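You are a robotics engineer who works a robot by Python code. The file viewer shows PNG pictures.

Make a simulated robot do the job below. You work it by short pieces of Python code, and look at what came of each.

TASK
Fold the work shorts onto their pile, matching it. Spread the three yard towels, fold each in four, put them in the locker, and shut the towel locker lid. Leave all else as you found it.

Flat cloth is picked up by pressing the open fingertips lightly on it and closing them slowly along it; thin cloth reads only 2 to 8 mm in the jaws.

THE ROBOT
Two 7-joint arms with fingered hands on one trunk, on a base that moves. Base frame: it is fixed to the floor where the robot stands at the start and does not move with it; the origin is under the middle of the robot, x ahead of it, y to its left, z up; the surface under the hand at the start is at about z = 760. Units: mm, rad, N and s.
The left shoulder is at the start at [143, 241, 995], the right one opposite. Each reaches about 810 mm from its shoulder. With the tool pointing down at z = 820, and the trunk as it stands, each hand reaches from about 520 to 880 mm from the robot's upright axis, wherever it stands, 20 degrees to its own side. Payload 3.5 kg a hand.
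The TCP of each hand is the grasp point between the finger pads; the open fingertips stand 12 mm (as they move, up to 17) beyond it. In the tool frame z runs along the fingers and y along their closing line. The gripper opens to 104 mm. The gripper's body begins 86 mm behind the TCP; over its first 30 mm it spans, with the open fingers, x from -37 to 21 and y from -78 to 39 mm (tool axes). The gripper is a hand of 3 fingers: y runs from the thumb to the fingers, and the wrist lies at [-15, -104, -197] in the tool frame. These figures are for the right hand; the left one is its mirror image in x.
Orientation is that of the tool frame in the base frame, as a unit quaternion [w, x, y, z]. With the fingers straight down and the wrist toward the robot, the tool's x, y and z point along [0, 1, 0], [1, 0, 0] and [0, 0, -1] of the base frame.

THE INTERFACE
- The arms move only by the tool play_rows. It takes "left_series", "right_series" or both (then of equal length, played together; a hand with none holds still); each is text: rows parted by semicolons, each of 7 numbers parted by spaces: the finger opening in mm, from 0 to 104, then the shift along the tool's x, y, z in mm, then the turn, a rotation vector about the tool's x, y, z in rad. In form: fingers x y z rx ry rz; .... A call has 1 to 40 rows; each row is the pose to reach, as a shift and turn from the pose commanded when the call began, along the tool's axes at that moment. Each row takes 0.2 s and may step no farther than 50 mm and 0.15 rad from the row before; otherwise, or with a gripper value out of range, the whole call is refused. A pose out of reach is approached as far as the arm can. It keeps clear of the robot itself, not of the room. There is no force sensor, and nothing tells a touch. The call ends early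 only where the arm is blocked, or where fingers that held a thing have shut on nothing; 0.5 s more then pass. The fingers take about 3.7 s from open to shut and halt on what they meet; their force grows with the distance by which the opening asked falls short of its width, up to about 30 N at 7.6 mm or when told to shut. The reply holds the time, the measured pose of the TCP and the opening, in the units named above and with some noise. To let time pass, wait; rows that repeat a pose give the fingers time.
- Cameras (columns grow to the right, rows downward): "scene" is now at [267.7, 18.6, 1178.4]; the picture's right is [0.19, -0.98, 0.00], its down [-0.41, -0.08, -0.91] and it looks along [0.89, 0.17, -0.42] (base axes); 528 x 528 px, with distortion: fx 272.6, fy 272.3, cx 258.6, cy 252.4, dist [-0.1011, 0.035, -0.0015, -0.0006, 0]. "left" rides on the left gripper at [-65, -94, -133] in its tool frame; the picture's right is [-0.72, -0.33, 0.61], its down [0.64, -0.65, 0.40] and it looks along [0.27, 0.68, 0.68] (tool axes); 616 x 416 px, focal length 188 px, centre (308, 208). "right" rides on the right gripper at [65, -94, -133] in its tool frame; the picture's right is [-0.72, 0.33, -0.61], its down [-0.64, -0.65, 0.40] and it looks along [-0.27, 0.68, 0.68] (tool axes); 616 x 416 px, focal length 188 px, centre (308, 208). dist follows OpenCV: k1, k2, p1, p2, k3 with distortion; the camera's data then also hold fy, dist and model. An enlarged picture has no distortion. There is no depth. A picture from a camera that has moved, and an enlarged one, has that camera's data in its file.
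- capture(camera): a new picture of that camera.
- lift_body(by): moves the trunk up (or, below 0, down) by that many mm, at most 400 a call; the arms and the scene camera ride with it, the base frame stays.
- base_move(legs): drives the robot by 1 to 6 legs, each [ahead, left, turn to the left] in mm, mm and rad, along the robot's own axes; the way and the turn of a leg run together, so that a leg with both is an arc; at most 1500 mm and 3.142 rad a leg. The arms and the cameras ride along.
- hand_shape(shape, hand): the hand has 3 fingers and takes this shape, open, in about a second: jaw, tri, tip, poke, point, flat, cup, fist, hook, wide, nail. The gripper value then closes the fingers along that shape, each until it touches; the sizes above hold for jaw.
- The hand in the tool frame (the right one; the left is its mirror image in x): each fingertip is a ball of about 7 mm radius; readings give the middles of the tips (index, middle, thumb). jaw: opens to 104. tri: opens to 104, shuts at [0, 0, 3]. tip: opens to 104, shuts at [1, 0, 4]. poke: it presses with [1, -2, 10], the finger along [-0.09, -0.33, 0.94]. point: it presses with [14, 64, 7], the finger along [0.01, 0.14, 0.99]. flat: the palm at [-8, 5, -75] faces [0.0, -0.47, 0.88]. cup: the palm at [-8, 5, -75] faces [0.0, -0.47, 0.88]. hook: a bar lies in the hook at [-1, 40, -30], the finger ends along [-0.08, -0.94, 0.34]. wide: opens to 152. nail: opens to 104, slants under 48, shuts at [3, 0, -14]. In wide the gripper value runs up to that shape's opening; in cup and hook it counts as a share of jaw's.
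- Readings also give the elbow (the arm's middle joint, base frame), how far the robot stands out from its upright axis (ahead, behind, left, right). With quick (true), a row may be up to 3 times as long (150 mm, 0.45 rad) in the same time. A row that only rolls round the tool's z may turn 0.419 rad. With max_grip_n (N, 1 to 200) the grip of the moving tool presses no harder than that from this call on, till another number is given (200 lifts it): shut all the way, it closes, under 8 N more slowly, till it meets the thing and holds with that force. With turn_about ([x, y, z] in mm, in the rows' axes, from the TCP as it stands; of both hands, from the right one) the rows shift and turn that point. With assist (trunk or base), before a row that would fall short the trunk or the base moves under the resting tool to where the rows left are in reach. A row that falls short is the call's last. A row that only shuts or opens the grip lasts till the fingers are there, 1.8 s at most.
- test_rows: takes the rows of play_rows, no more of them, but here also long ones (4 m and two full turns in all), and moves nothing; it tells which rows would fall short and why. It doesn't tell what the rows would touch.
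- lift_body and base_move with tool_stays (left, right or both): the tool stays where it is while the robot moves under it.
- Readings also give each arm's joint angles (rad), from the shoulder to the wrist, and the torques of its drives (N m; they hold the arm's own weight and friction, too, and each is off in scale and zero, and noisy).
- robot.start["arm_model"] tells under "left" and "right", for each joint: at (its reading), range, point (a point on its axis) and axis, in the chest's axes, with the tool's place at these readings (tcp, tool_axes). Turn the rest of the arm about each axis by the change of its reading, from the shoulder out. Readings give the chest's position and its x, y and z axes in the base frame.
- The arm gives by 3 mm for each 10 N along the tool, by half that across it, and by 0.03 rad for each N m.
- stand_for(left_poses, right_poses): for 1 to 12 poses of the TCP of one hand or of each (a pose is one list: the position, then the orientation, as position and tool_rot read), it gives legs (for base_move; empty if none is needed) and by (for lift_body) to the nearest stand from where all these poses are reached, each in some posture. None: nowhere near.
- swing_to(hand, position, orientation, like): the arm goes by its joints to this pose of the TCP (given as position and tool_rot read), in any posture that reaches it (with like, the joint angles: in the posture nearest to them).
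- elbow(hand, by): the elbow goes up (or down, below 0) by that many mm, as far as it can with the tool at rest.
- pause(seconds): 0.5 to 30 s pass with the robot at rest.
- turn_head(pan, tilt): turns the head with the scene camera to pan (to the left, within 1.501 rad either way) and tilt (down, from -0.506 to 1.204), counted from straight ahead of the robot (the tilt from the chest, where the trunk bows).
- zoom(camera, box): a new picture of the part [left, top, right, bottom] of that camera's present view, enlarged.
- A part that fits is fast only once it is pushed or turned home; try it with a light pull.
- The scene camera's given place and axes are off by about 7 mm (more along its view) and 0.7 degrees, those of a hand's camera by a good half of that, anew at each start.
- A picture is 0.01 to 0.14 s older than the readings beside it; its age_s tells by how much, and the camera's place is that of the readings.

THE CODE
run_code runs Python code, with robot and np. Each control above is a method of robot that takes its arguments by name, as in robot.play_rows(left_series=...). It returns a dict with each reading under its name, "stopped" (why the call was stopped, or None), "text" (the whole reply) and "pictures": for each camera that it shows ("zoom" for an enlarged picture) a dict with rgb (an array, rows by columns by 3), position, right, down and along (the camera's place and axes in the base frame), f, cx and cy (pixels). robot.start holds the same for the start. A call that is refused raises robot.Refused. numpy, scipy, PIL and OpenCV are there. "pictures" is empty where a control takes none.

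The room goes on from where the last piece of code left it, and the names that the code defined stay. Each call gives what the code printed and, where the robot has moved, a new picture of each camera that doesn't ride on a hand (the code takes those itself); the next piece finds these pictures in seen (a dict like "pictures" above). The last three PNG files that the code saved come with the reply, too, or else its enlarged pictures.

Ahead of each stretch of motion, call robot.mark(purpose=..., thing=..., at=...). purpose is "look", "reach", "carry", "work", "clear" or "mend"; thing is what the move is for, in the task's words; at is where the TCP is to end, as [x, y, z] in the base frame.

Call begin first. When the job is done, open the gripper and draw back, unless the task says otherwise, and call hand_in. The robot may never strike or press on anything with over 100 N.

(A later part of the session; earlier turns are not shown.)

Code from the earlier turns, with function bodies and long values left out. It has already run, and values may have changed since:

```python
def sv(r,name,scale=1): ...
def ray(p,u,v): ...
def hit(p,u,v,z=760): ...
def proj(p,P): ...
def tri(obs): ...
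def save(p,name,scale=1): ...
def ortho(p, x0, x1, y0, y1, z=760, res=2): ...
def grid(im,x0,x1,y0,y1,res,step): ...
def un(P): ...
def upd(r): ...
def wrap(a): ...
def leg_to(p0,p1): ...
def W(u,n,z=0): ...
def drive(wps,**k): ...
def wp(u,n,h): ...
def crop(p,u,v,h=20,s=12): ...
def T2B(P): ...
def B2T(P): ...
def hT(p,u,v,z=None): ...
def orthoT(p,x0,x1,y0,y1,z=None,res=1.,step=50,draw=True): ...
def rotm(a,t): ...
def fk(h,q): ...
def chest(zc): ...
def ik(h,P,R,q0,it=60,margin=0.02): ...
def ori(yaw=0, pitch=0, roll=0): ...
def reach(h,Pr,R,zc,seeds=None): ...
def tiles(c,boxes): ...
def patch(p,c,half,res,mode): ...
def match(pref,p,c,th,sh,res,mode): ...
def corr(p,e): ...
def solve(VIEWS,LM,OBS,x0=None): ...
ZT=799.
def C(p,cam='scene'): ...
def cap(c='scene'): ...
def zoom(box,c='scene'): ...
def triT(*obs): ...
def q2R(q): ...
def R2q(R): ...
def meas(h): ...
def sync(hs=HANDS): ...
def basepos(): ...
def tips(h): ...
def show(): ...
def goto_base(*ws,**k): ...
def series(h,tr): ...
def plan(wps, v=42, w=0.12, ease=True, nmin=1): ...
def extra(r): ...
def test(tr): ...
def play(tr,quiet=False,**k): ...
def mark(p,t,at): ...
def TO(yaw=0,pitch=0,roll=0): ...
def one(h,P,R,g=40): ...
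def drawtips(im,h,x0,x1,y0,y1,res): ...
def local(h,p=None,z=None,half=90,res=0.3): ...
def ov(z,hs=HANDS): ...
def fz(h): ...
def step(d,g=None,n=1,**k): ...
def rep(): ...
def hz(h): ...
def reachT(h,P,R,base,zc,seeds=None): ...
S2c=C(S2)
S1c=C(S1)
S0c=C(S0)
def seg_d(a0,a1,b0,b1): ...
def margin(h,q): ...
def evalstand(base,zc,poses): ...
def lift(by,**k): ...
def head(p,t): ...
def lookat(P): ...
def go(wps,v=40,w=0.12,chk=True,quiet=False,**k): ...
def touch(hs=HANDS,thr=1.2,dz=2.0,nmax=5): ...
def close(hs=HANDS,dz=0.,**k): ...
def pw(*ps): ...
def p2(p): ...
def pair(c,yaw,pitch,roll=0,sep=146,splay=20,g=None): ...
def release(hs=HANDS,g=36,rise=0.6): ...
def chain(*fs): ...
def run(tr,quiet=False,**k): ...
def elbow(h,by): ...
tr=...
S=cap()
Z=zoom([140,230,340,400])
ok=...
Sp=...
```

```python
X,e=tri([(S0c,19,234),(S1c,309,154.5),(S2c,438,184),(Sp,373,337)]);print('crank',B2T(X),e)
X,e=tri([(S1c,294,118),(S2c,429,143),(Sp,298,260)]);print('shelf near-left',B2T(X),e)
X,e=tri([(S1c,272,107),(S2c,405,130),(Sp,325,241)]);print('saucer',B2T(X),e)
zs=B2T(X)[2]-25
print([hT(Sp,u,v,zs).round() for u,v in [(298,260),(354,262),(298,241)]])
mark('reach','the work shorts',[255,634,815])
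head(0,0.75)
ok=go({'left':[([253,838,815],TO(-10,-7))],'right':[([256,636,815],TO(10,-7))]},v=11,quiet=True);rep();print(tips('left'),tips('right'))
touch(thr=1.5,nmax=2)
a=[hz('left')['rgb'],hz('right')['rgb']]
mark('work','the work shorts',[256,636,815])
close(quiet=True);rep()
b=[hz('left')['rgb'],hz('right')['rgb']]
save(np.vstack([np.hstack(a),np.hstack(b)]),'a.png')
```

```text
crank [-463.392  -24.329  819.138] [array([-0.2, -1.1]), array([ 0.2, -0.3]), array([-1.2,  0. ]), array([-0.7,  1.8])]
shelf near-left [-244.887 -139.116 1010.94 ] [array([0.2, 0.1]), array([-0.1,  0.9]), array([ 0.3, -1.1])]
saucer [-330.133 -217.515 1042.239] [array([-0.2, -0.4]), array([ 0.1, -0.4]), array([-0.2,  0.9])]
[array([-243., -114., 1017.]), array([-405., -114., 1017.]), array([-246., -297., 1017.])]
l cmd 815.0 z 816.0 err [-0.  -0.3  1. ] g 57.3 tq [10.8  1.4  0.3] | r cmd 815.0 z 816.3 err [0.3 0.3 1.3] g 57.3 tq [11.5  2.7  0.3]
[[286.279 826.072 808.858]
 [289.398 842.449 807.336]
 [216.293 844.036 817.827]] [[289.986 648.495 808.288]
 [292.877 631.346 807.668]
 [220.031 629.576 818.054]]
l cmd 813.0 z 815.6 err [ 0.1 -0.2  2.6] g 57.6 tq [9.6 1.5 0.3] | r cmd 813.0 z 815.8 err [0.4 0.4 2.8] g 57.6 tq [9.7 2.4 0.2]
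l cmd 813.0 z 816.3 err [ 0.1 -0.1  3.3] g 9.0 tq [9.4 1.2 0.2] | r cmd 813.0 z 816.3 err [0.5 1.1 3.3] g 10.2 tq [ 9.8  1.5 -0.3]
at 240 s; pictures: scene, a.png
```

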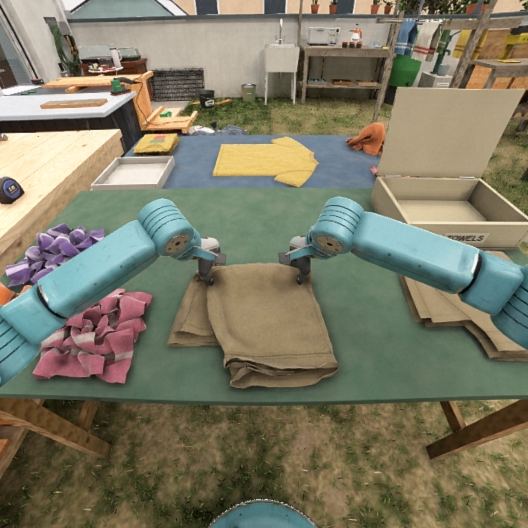

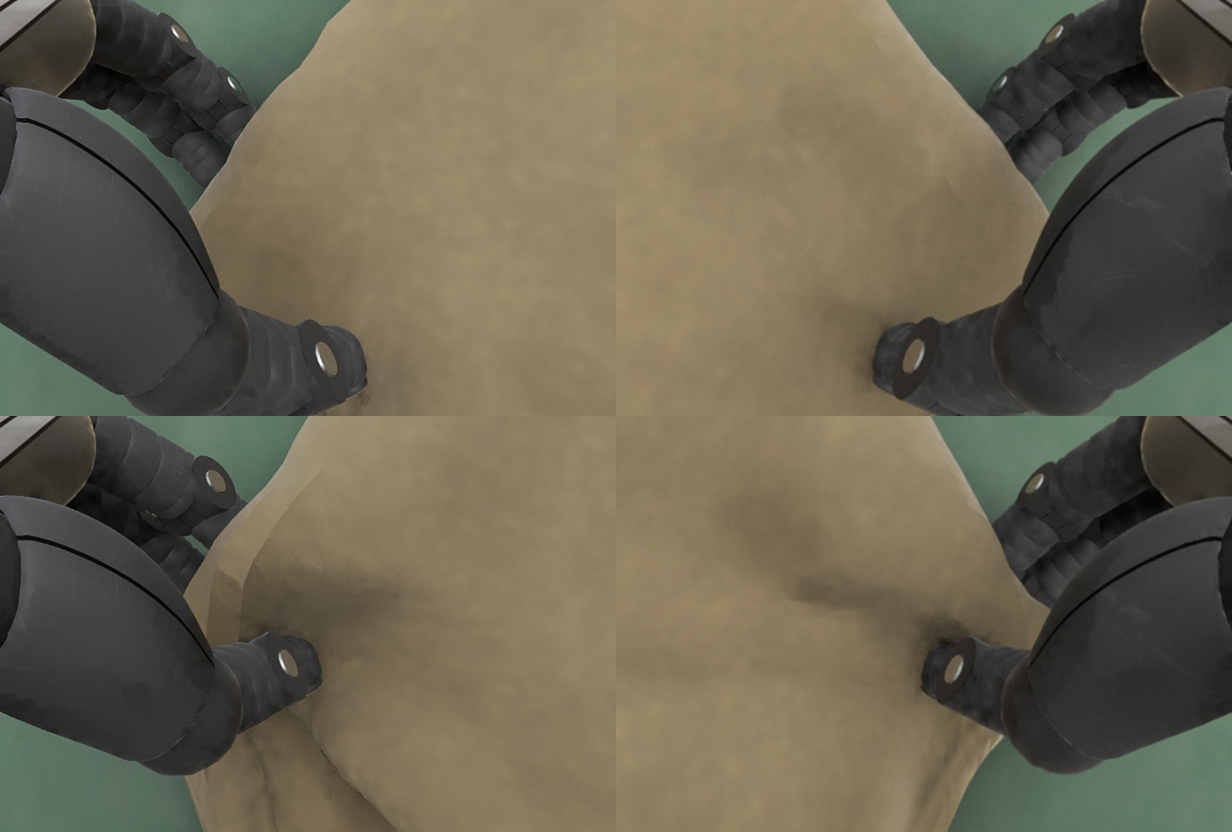

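```python
mark('carry','the work shorts',[200,636,1110])
ok=go(pw(pair([252,737,850],0,-4,0,sep=202,splay=10),pair([205,737,1000],0,6,0,sep=203,splay=10),pair([205,737,1110],0,12,0,sep=203,splay=10)),v=26)
S=cap();save(S,'a.png',2)
save(np.hstack([cap('left')['rgb'],cap('right')['rgb']]),'b.png')
PP=[p2(pair([x,236,z],0,p,0,sep=203,splay=10)) for x,z,p in [(45,1080,12),(110,1000,12),(200,925,12),(300,842,12)]]
for b in [(-430,470,-22),(-380,470,-22),(-340,460,-22),(-300,470,-24)]:
    for zc in (1060,1125): print(b,zc,evalstand(b,zc,PP))
```

```text
left [ 205.3  837.7 1109.6] err [ 0.3 -0.8 -0.4] rot [ 0.3  0.1 -0.2] grip 5.4 tipz [1107.6 1109.4 1107.2] elb [  26. 1102. 1131.] q [ 1.75  0.56 -0.96  2.    0.97 -1.79  0.98]
right [ 204.4  635.6 1110.1] err [-0.6  0.1  0.1] rot [0.2 0.  0.1] grip 6.9 tipz [1108.4 1108.9 1107. ] elb [  29.  356. 1152.] q [ 1.84  0.51 -1.08  1.97  1.   -1.74  1.07]
base [-338.9  724.4   -0.2] chest 1125.5 t 242.9
(-430, 470, -22) 1060 ['0.03,e2.0/0.47,e1.9 d269', '0.02,e2.0/0.67,e1.8 d269', '0.27,e1.8/0.84,e1.4 d269', '0.64,e1.4/0.40,e0.5 d268']
(-430, 470, -22) 1125 ['0.03,e2.1/0.57,e1.9 d269', '0.09,e2.0/0.76,e1.8 d269', '0.41,e1.7/0.80,e1.3 d269', 'Xr']
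(-380, 470, -22) 1060 ['0.04,e2.1/0.42,e2.1 d268', '0.04,e2.1/0.51,e2.0 d269', '0.14,e2.0/0.84,e1.7 d269', '0.50,e1.6/0.68,e1.1 d269']
(-380, 470, -22) 1125 ['0.05,e2.1/0.38,e2.1 d269', '0.03,e2.1/0.54,e2.0 d269', '0.27,e1.9/0.95,e1.6 d269', '0.66,e1.5/0.56,e0.8 d269']
(-340, 460, -22) 1060 ['0.04,e2.1/0.30,e2.2 d269', '0.07,e2.2/0.35,e2.2 d269', '0.02,e2.1/0.64,e1.9 d269', '0.39,e1.8/0.81,e1.4 d269']
(-340, 460, -22) 1125 ['0.07,e2.2/0.23,e2.3 d269', '0.06,e2.2/0.37,e2.1 d269', '0.16,e2.0/0.74,e1.8 d269', '0.55,e1.7/0.73,e1.1 d268']
(-300, 470, -24) 1060 ['0.02,e2.1/0.22,e2.3 d269', '0.04,e2.3/0.25,e2.3 d269', '0.04,e2.2/0.52,e2.0 d269', '0.26,e2.0/0.88,e1.5 d269']
(-300, 470, -24) 1125 ['0.03,e2.2/0.14,e2.4 d269', '0.03,e2.3/0.26,e2.3 d269', '0.03,e2.1/0.61,e1.9 d269', '0.42,e1.8/0.82,e1.3 d268']
at 243 s; pictures: scene, a.png, b.png
```

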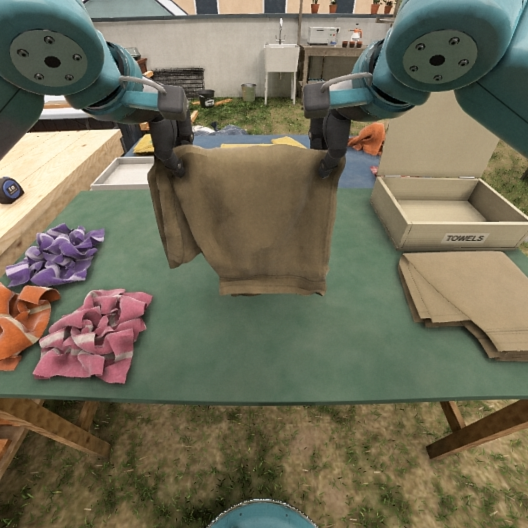

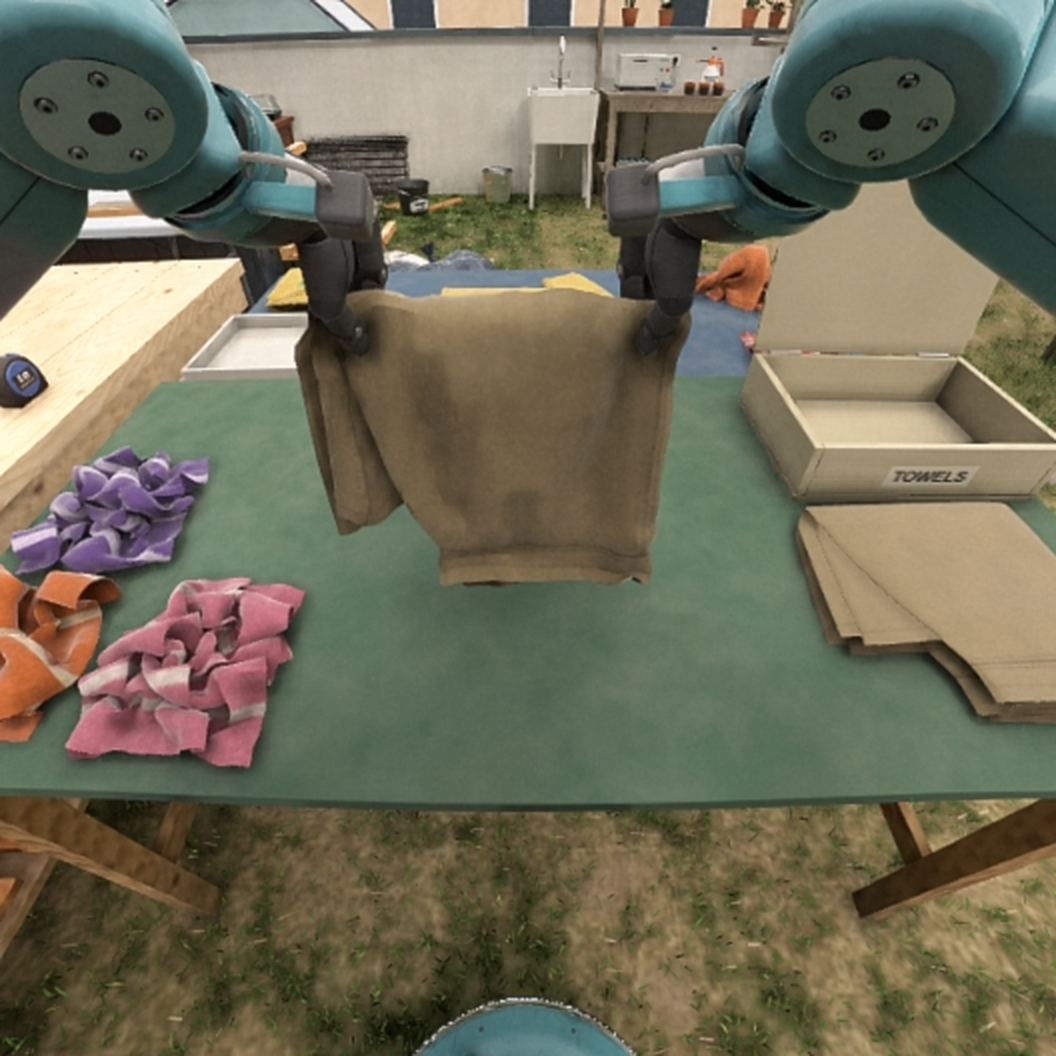

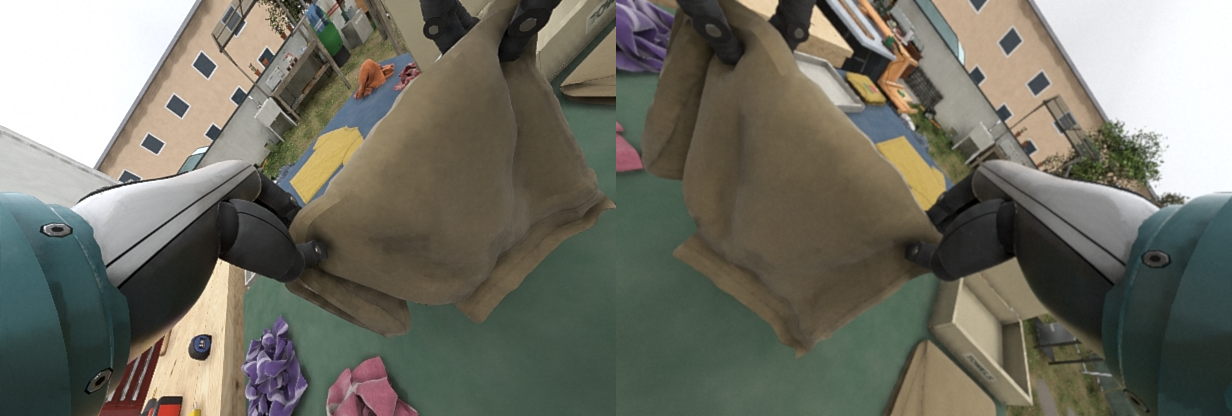

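```python
def pb(c,yaw=0,pitch=10,roll=0,sep=203,g=None): return pair(c,yaw,pitch,roll,sep=sep,splay=10,g=g)
mark('carry','the work shorts',[48,135,1075])
goto_base((-395,470,-22));head(-0.05,0.72)
ok=go(pw(pb([48,236,1078],0,14,-3)),v=20,w=0.09)
S=cap();save(S,'a.png',2)
save(np.hstack([cap('left')['rgb'],cap('right')['rgb']]),'b.png')
```

```text
[[  -6.06 -261.98   -0.38]]
[1439.3, 872.9, -2.395] want [1441.274  876.58    -2.396]
left [  47.7  337.3 1073.1] err [-0.3 -0.   0.4] rot [ 0.1  0.  -0.1] grip 5.4 tipz [1071.7 1072.9 1070.3] elb [  61.  610. 1231.] q [ 2.13  0.29 -1.46  2.15  1.16 -1.96  1.94]
right [  47.8  135.5 1083.7] err [-0.2  0.9  0.4] rot [-0.  0. -0.] grip 6.3 tipz [1082.  1083.5 1079.3] elb [-269.  -62. 1115.] q [ 1.66  0.83 -0.96  2.09  1.18 -1.4   0.58]
base [-391.   469.4  -21.9] chest 1126.4 t 248.7
at 249 s; pictures: scene, a.png, b.png
```

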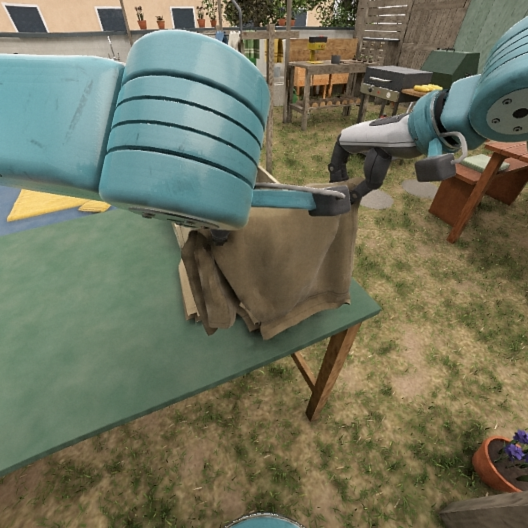

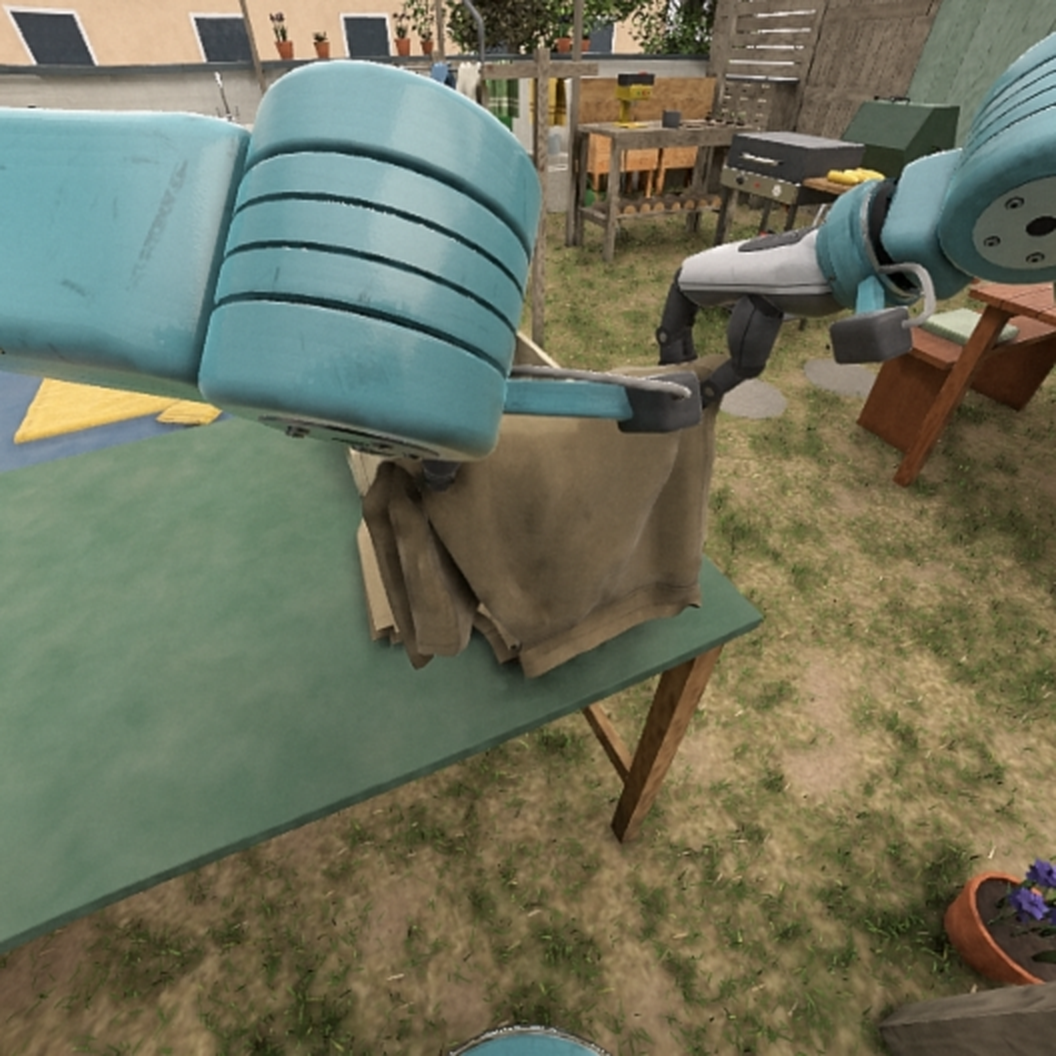

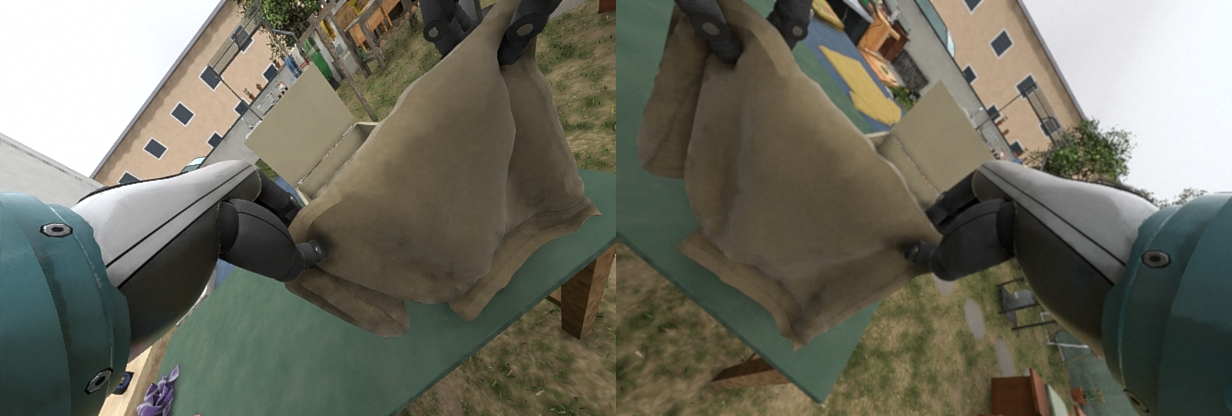

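```python
show()
mark('carry','the work shorts',[283,135,850])
ok=go(pw(pb([62,236,1045],0,13,-2),pb([132,236,972],0,12,0),pb([215,236,905],0,10,0),pb([268,236,865],0,8,0)),v=18)
S=cap();save(zoom([140,170,400,430]),'a.png',2)
save(np.hstack([cap('left')['rgb'],cap('right')['rgb']]),'b.png')
save(orthoT(S,0,400,30,480,z=ZT+38,res=0.5),'c.png')
```

```text
left [  47.7  337.3 1073.1] err [-0.3 -0.   0.4] rot [ 0.1  0.  -0.1] grip 5.4 tipz [1071.7 1072.9 1070.3] elb [  61.  610. 1231.] q [ 2.13  0.29 -1.46  2.15  1.16 -1.96  1.94]
right [  47.8  135.5 1083.7] err [-0.2  0.9  0.4] rot [-0.  0. -0.] grip 6.3 tipz [1082.  1083.5 1079.3] elb [-269.  -62. 1115.] q [ 1.66  0.83 -0.96  2.09  1.18 -1.4   0.58]
base [-391.   469.4  -21.9] chest 1126.4 t 248.7
left [268.2 337.4 865.3] err [ 0.2 -0.1  0.3] rot [-0.1  0.2  0. ] grip 5.4 tipz [862.5 864.2 863.2] elb [  85.  631. 1131.] q [ 1.84  0.38 -1.92  1.49  0.83 -1.17  1.59]
right [267.6 134.6 866. ] err [-0.4  0.1  1. ] rot [ 0.  -0.1  0.2] grip 6.3 tipz [863.4 864.  862.5] elb [-137.   76. 1043.] q [ 1.47  0.19 -1.14  0.83  1.07 -0.85  0.01]
base [-391.1  469.3  -21.9] chest 1125.4 t 253.7
at 254 s; pictures: scene, a.png, b.png, c.png
```

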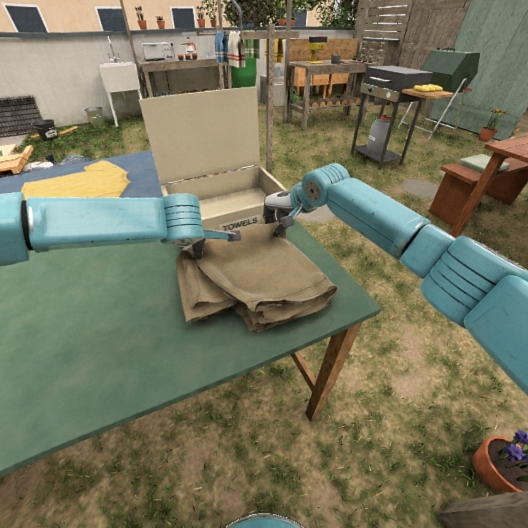

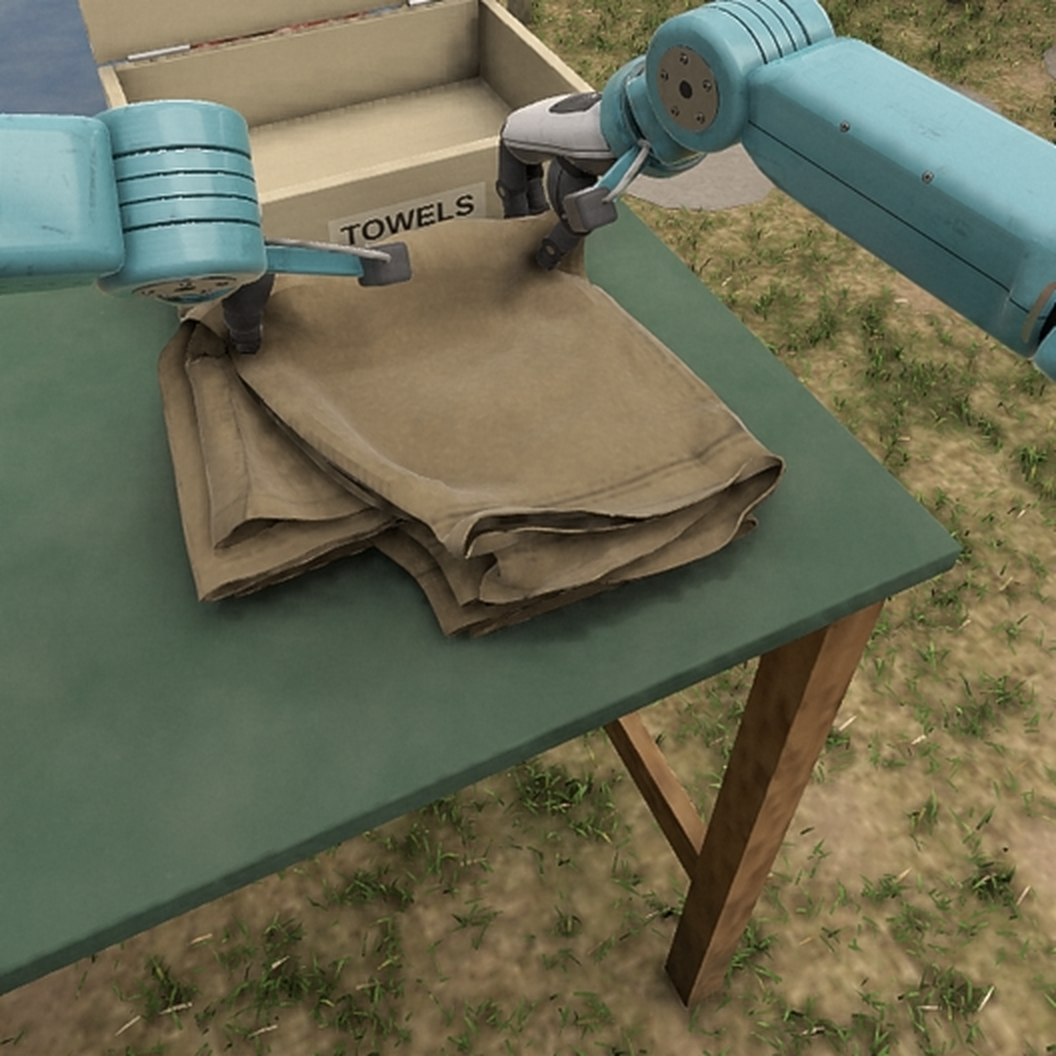

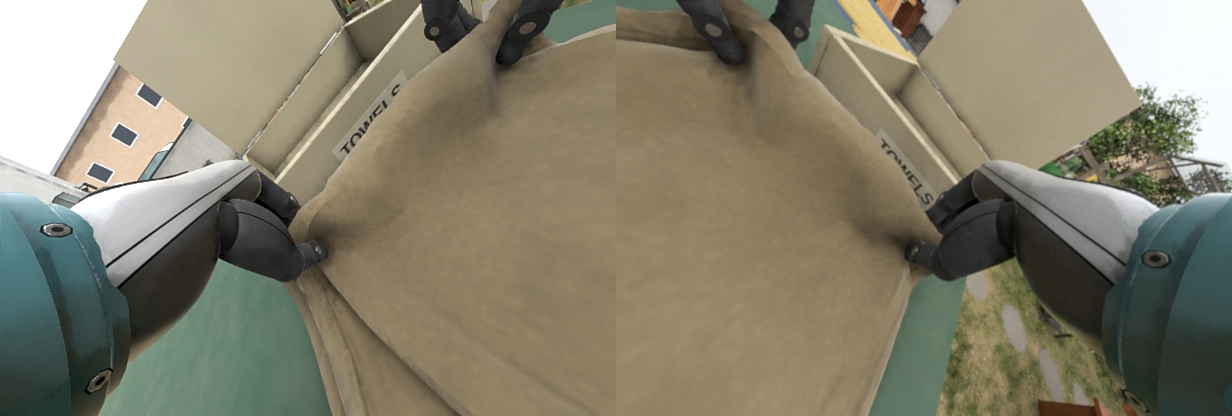

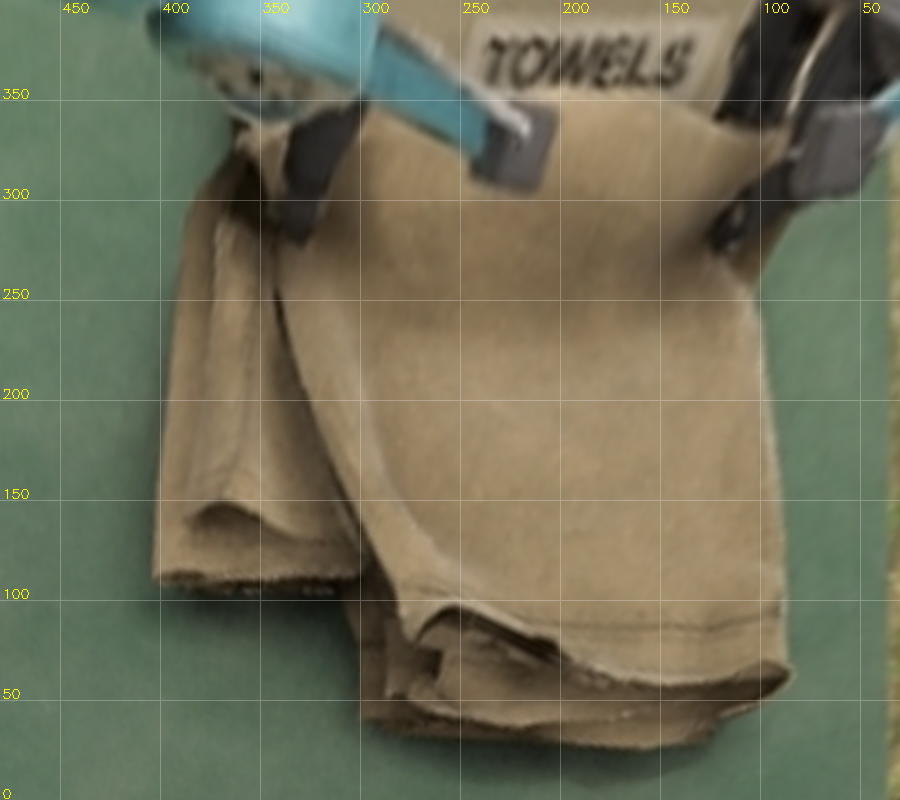

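```python
mark('carry','the work shorts',[288,135,845])
tr=chain(lambda:plan(pw(pb([288,236,845],0,3,0)),v=9),lambda:release(g=36,rise=0.5))
run(tr,quiet=True)
mark('clear','the work shorts',[270,140,960])
ok=go(pw(pb([293,236,885],0,3,0,g=40),pb([262,250,965],0,8,0,sep=225,g=50)),v=24)
S=cap();save(zoom([150,190,370,410]),'a.png',2)
save(np.hstack([cap('left')['rgb'],cap('right')['rgb']]),'b.png')
save(orthoT(S,0,400,30,480,z=ZT+40,res=0.5),'c.png')
```

```text
NOT PLAYED: right hand would fall short: row 4, 5, 6, 7, 8, 9, 10, 11, 12 (row 4: the arm is stretched; short by 3.0 mm and 0.0 rad; the last pose is in reach with the trunk moved by -150.0 mm; with assist the robot looks for a place from which the rows are in reach)
left fingertips at the last pose, as now bent (base frame): [[1020.0, 310.0, 845.0], [1033.0, 302.0, 846.0], [1033.0, 323.0, 847.0]]
right fingertips at the last pose, as now bent (base frame): [[848.0, 388.0, 845.0], [832.0, 395.0, 845.0], [850.0, 409.0, 846.0]]
NOT PLAYED: right hand would fall short: row 2, 3 (row 2: the arm is stretched; short by 7.0 mm and 0.017 rad; another posture of the arm reaches the last pose; with assist the robot looks for a place from which the rows are in reach)
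left fingertips at the last pose, as now bent (base frame): [[1054.0, 322.0, 963.0], [1066.0, 315.0, 964.0], [1066.0, 335.0, 963.0]]
right fingertips at the last pose, as now bent (base frame): [[861.0, 410.0, 963.0], [846.0, 417.0, 963.0], [864.0, 431.0, 962.0]]
at 254 s; pictures: scene, a.png, b.png, c.png
```

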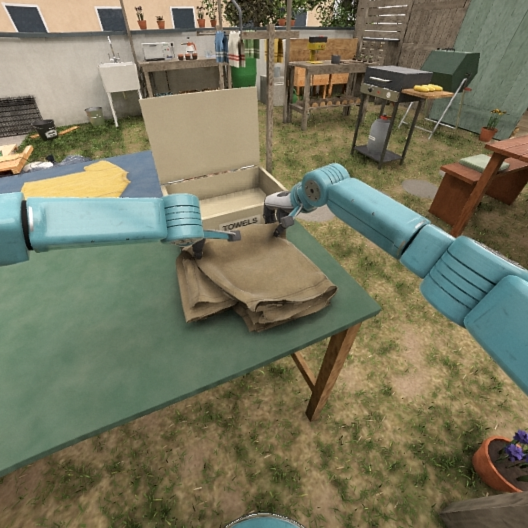

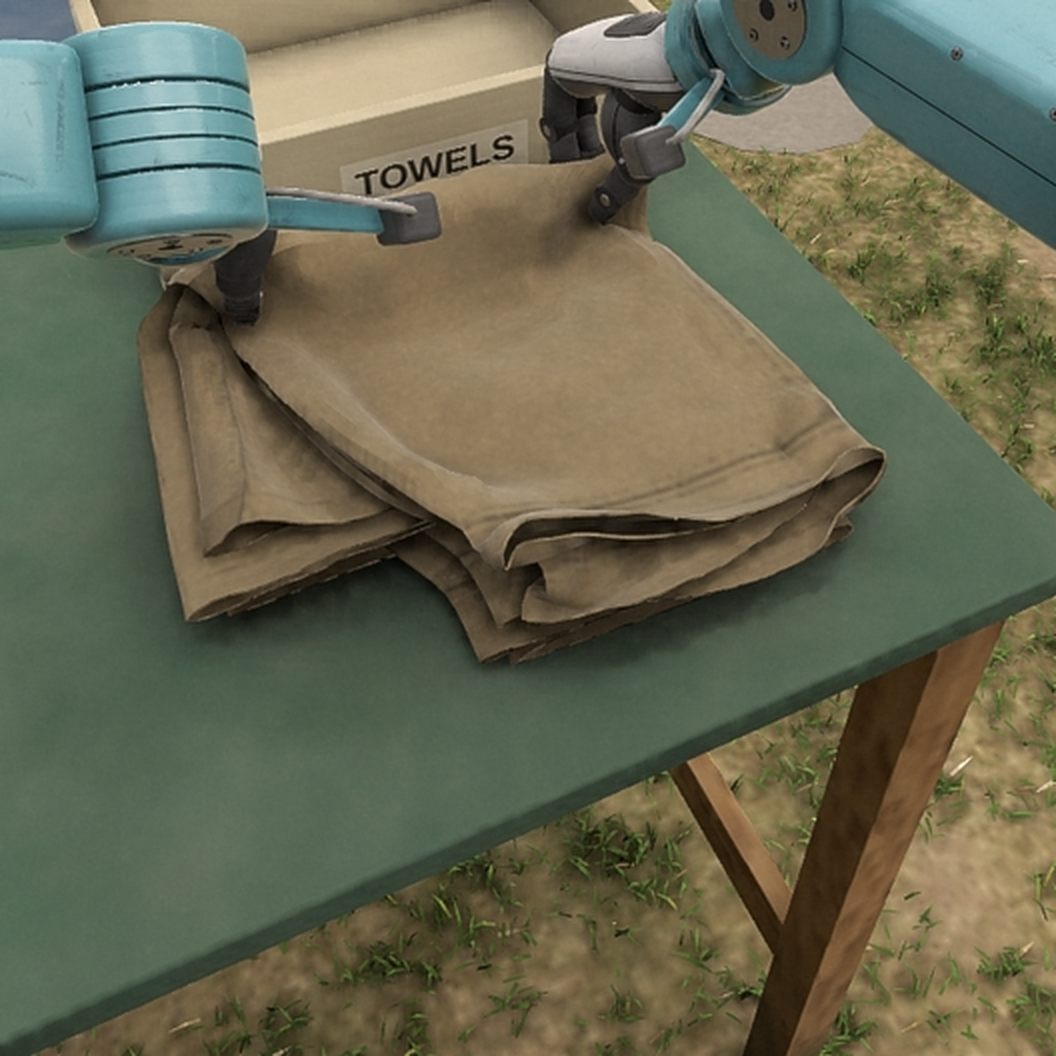

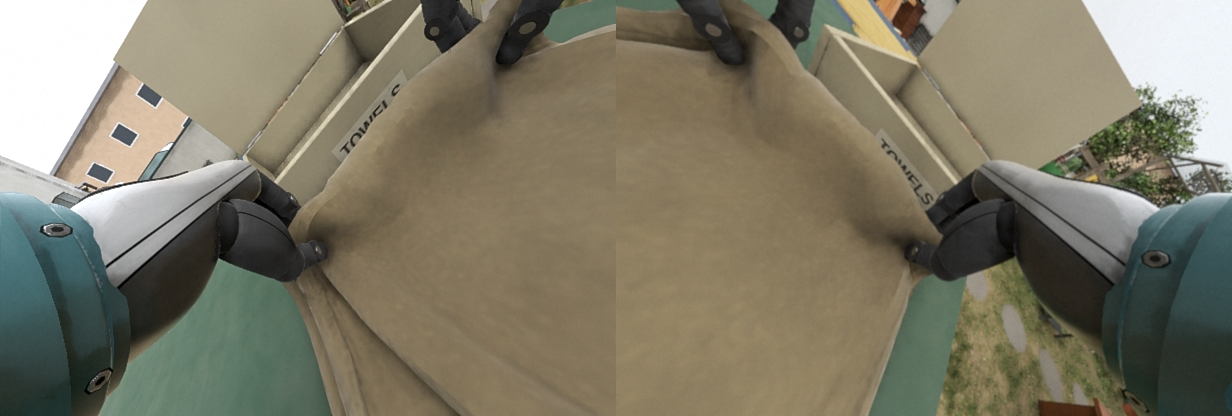

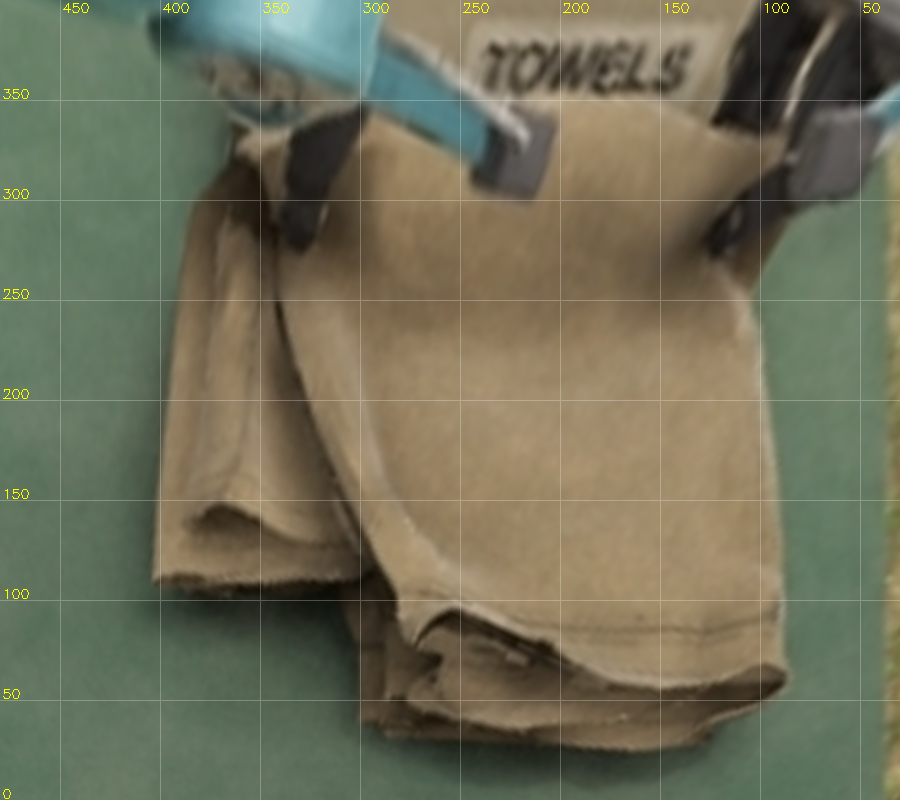

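```python
class Halt(Exception): pass
def run(tr,quiet=False,**k):
    t=robot.test_rows(**{h+'_series':series(h,x[:40]) for h,x in tr.items()})['text']
    if 'every row' not in t: raise Halt('NOT PLAYED: '+t.split('\nleft fingertips')[0].split('\nright fingertips')[0])
    if not play(tr,quiet=quiet,**k): raise Halt('ended early')
    return True
def go(wps,v=40,w=0.12,quiet=False,**k): return run(plan(wps,v=v,w=w),quiet=quiet,**k)
mark('carry','the work shorts',[288,135,845])
lift(-70,tool_stays='both')
run(chain(lambda:plan(pw(pb([288,236,846],0,4,0)),v=9),lambda:release(g=36,rise=0.5)),quiet=True)
mark('clear','the work shorts',[270,140,960])
go(pw(pb([293,236,887],0,4,0,g=40),pb([262,250,965],0,8,0,sep=225,g=50)),v=24)
S=cap();save(zoom([140,170,400,430]),'a.png',2)
save(np.hstack([cap('left')['rgb'],cap('right')['rgb']]),'b.png')
save(orthoT(S,0,400,30,480,z=ZT+40,res=0.5),'c.png')
```

```text
left [261.7 364.  963.9] err [-0.3  1.5 -1.1] rot [ 0.1 -0.2  0. ] grip 48.0 tipz [964.  964.4 956. ] elb [  96.  674. 1144.] q [ 2.22  0.54 -1.75  1.72  1.1  -1.42  1.42]
right [261.5 137.5 963.7] err [-0.5  0.  -1.3] rot [-0.1  0.1 -0.2] grip 48.9 tipz [963.7 964.9 956.1] elb [-117.   37. 1045.] q [ 1.79  0.28 -1.06  1.1   1.11 -1.21  0.18]
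base [-391.1  469.3  -21.9] chest 1055.4 t 261.8
at 262 s; pictures: scene, a.png, b.png, c.png
```

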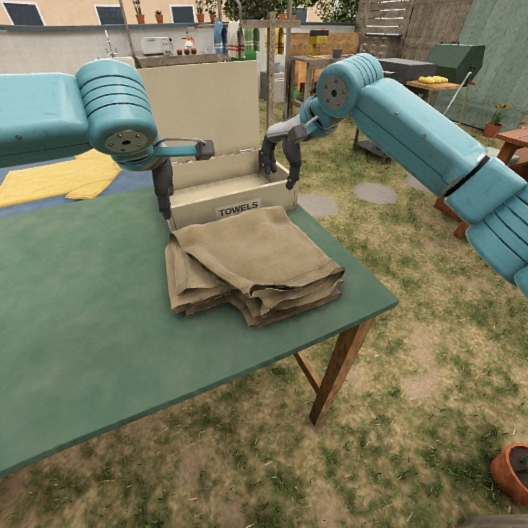

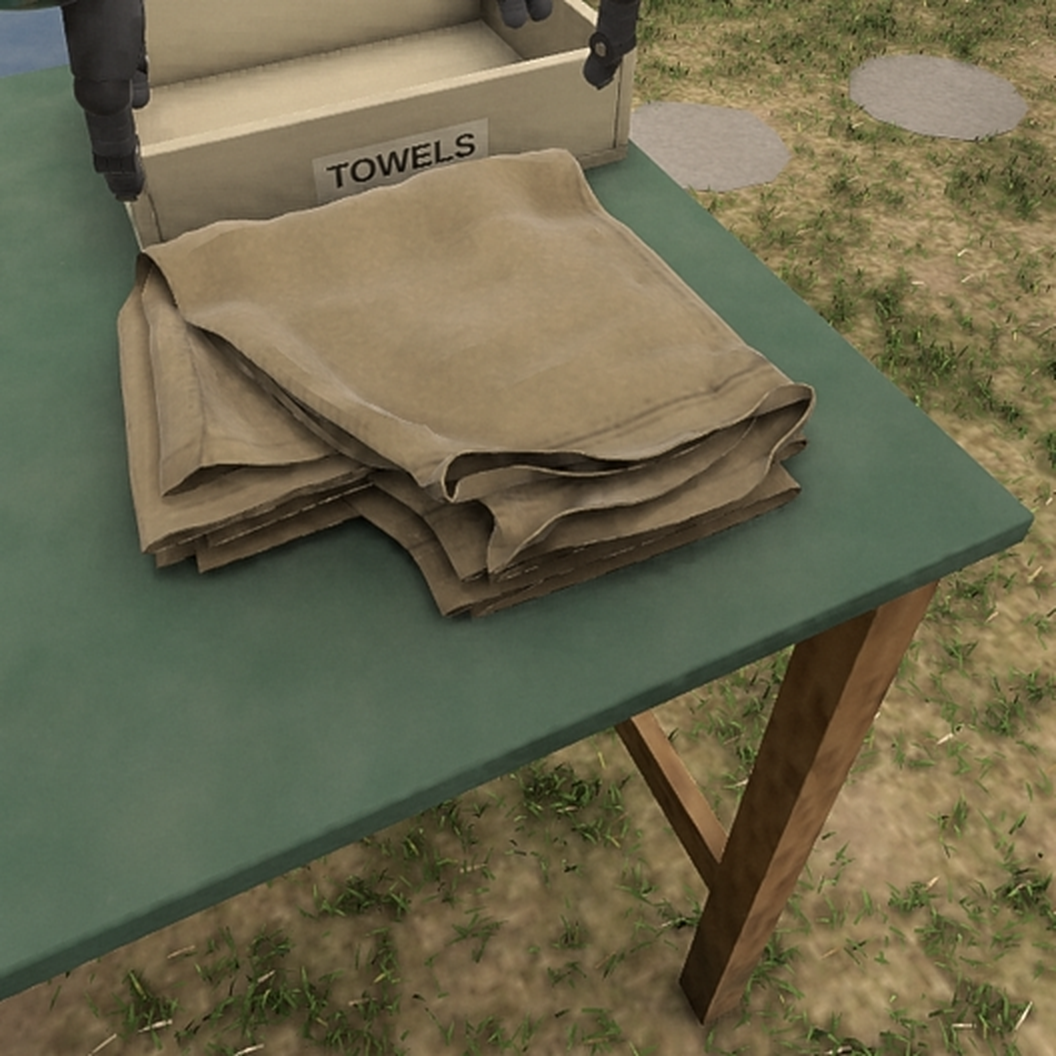

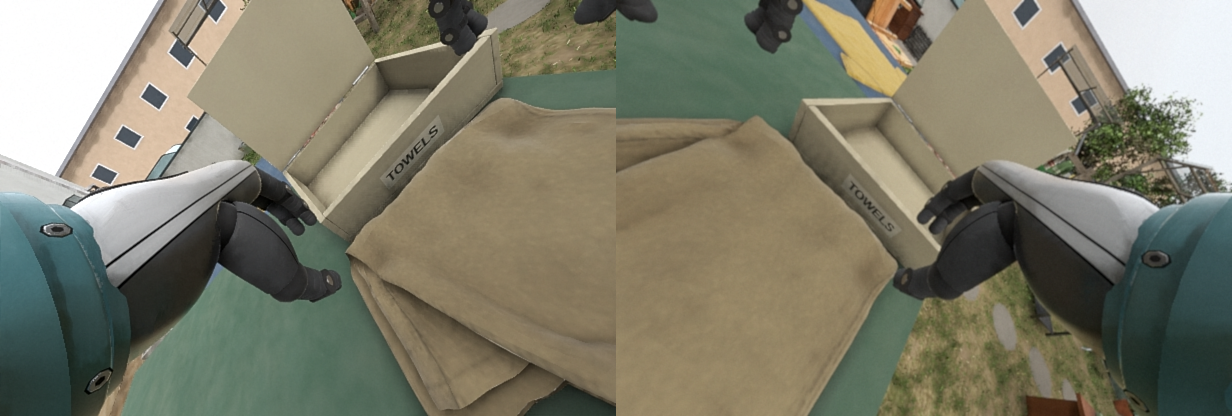

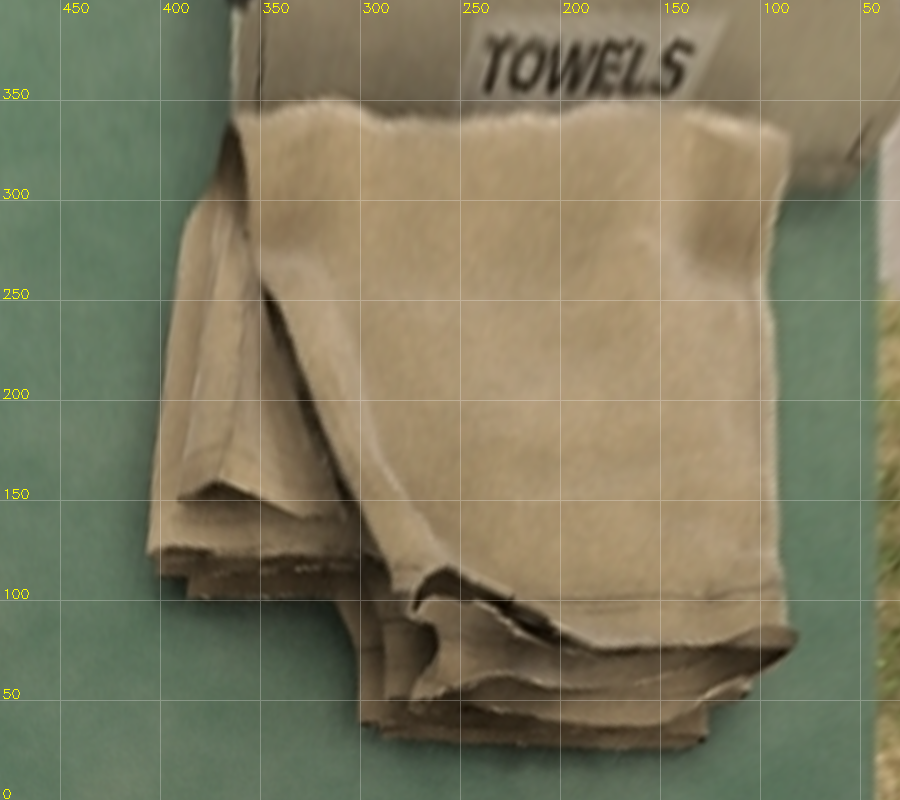

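```python
show()
Za=zoom([215,245,355,335]);Zb=zoom([430,300,616,416],'left');Zc=zoom([0,90,160,300],'right')
save(Za,'a.png',2);save(Zb,'b.png',2);save(Zc,'c.png',2)
```

```text
left [261.7 364.  963.9] err [-0.3  1.5 -1.1] rot [ 0.1 -0.2  0. ] grip 48.0 tipz [964.  964.4 956. ] elb [  96.  674. 1144.] q [ 2.22  0.54 -1.75  1.72  1.1  -1.42  1.42]
right [261.5 137.5 963.7] err [-0.5  0.  -1.3] rot [-0.1  0.1 -0.2] grip 48.9 tipz [963.7 964.9 956.1] elb [-117.   37. 1045.] q [ 1.79  0.28 -1.06  1.1   1.11 -1.21  0.18]
base [-391.1  469.3  -21.9] chest 1055.4 t 261.8
at 262 s; pictures: a.png, b.png, c.png
```

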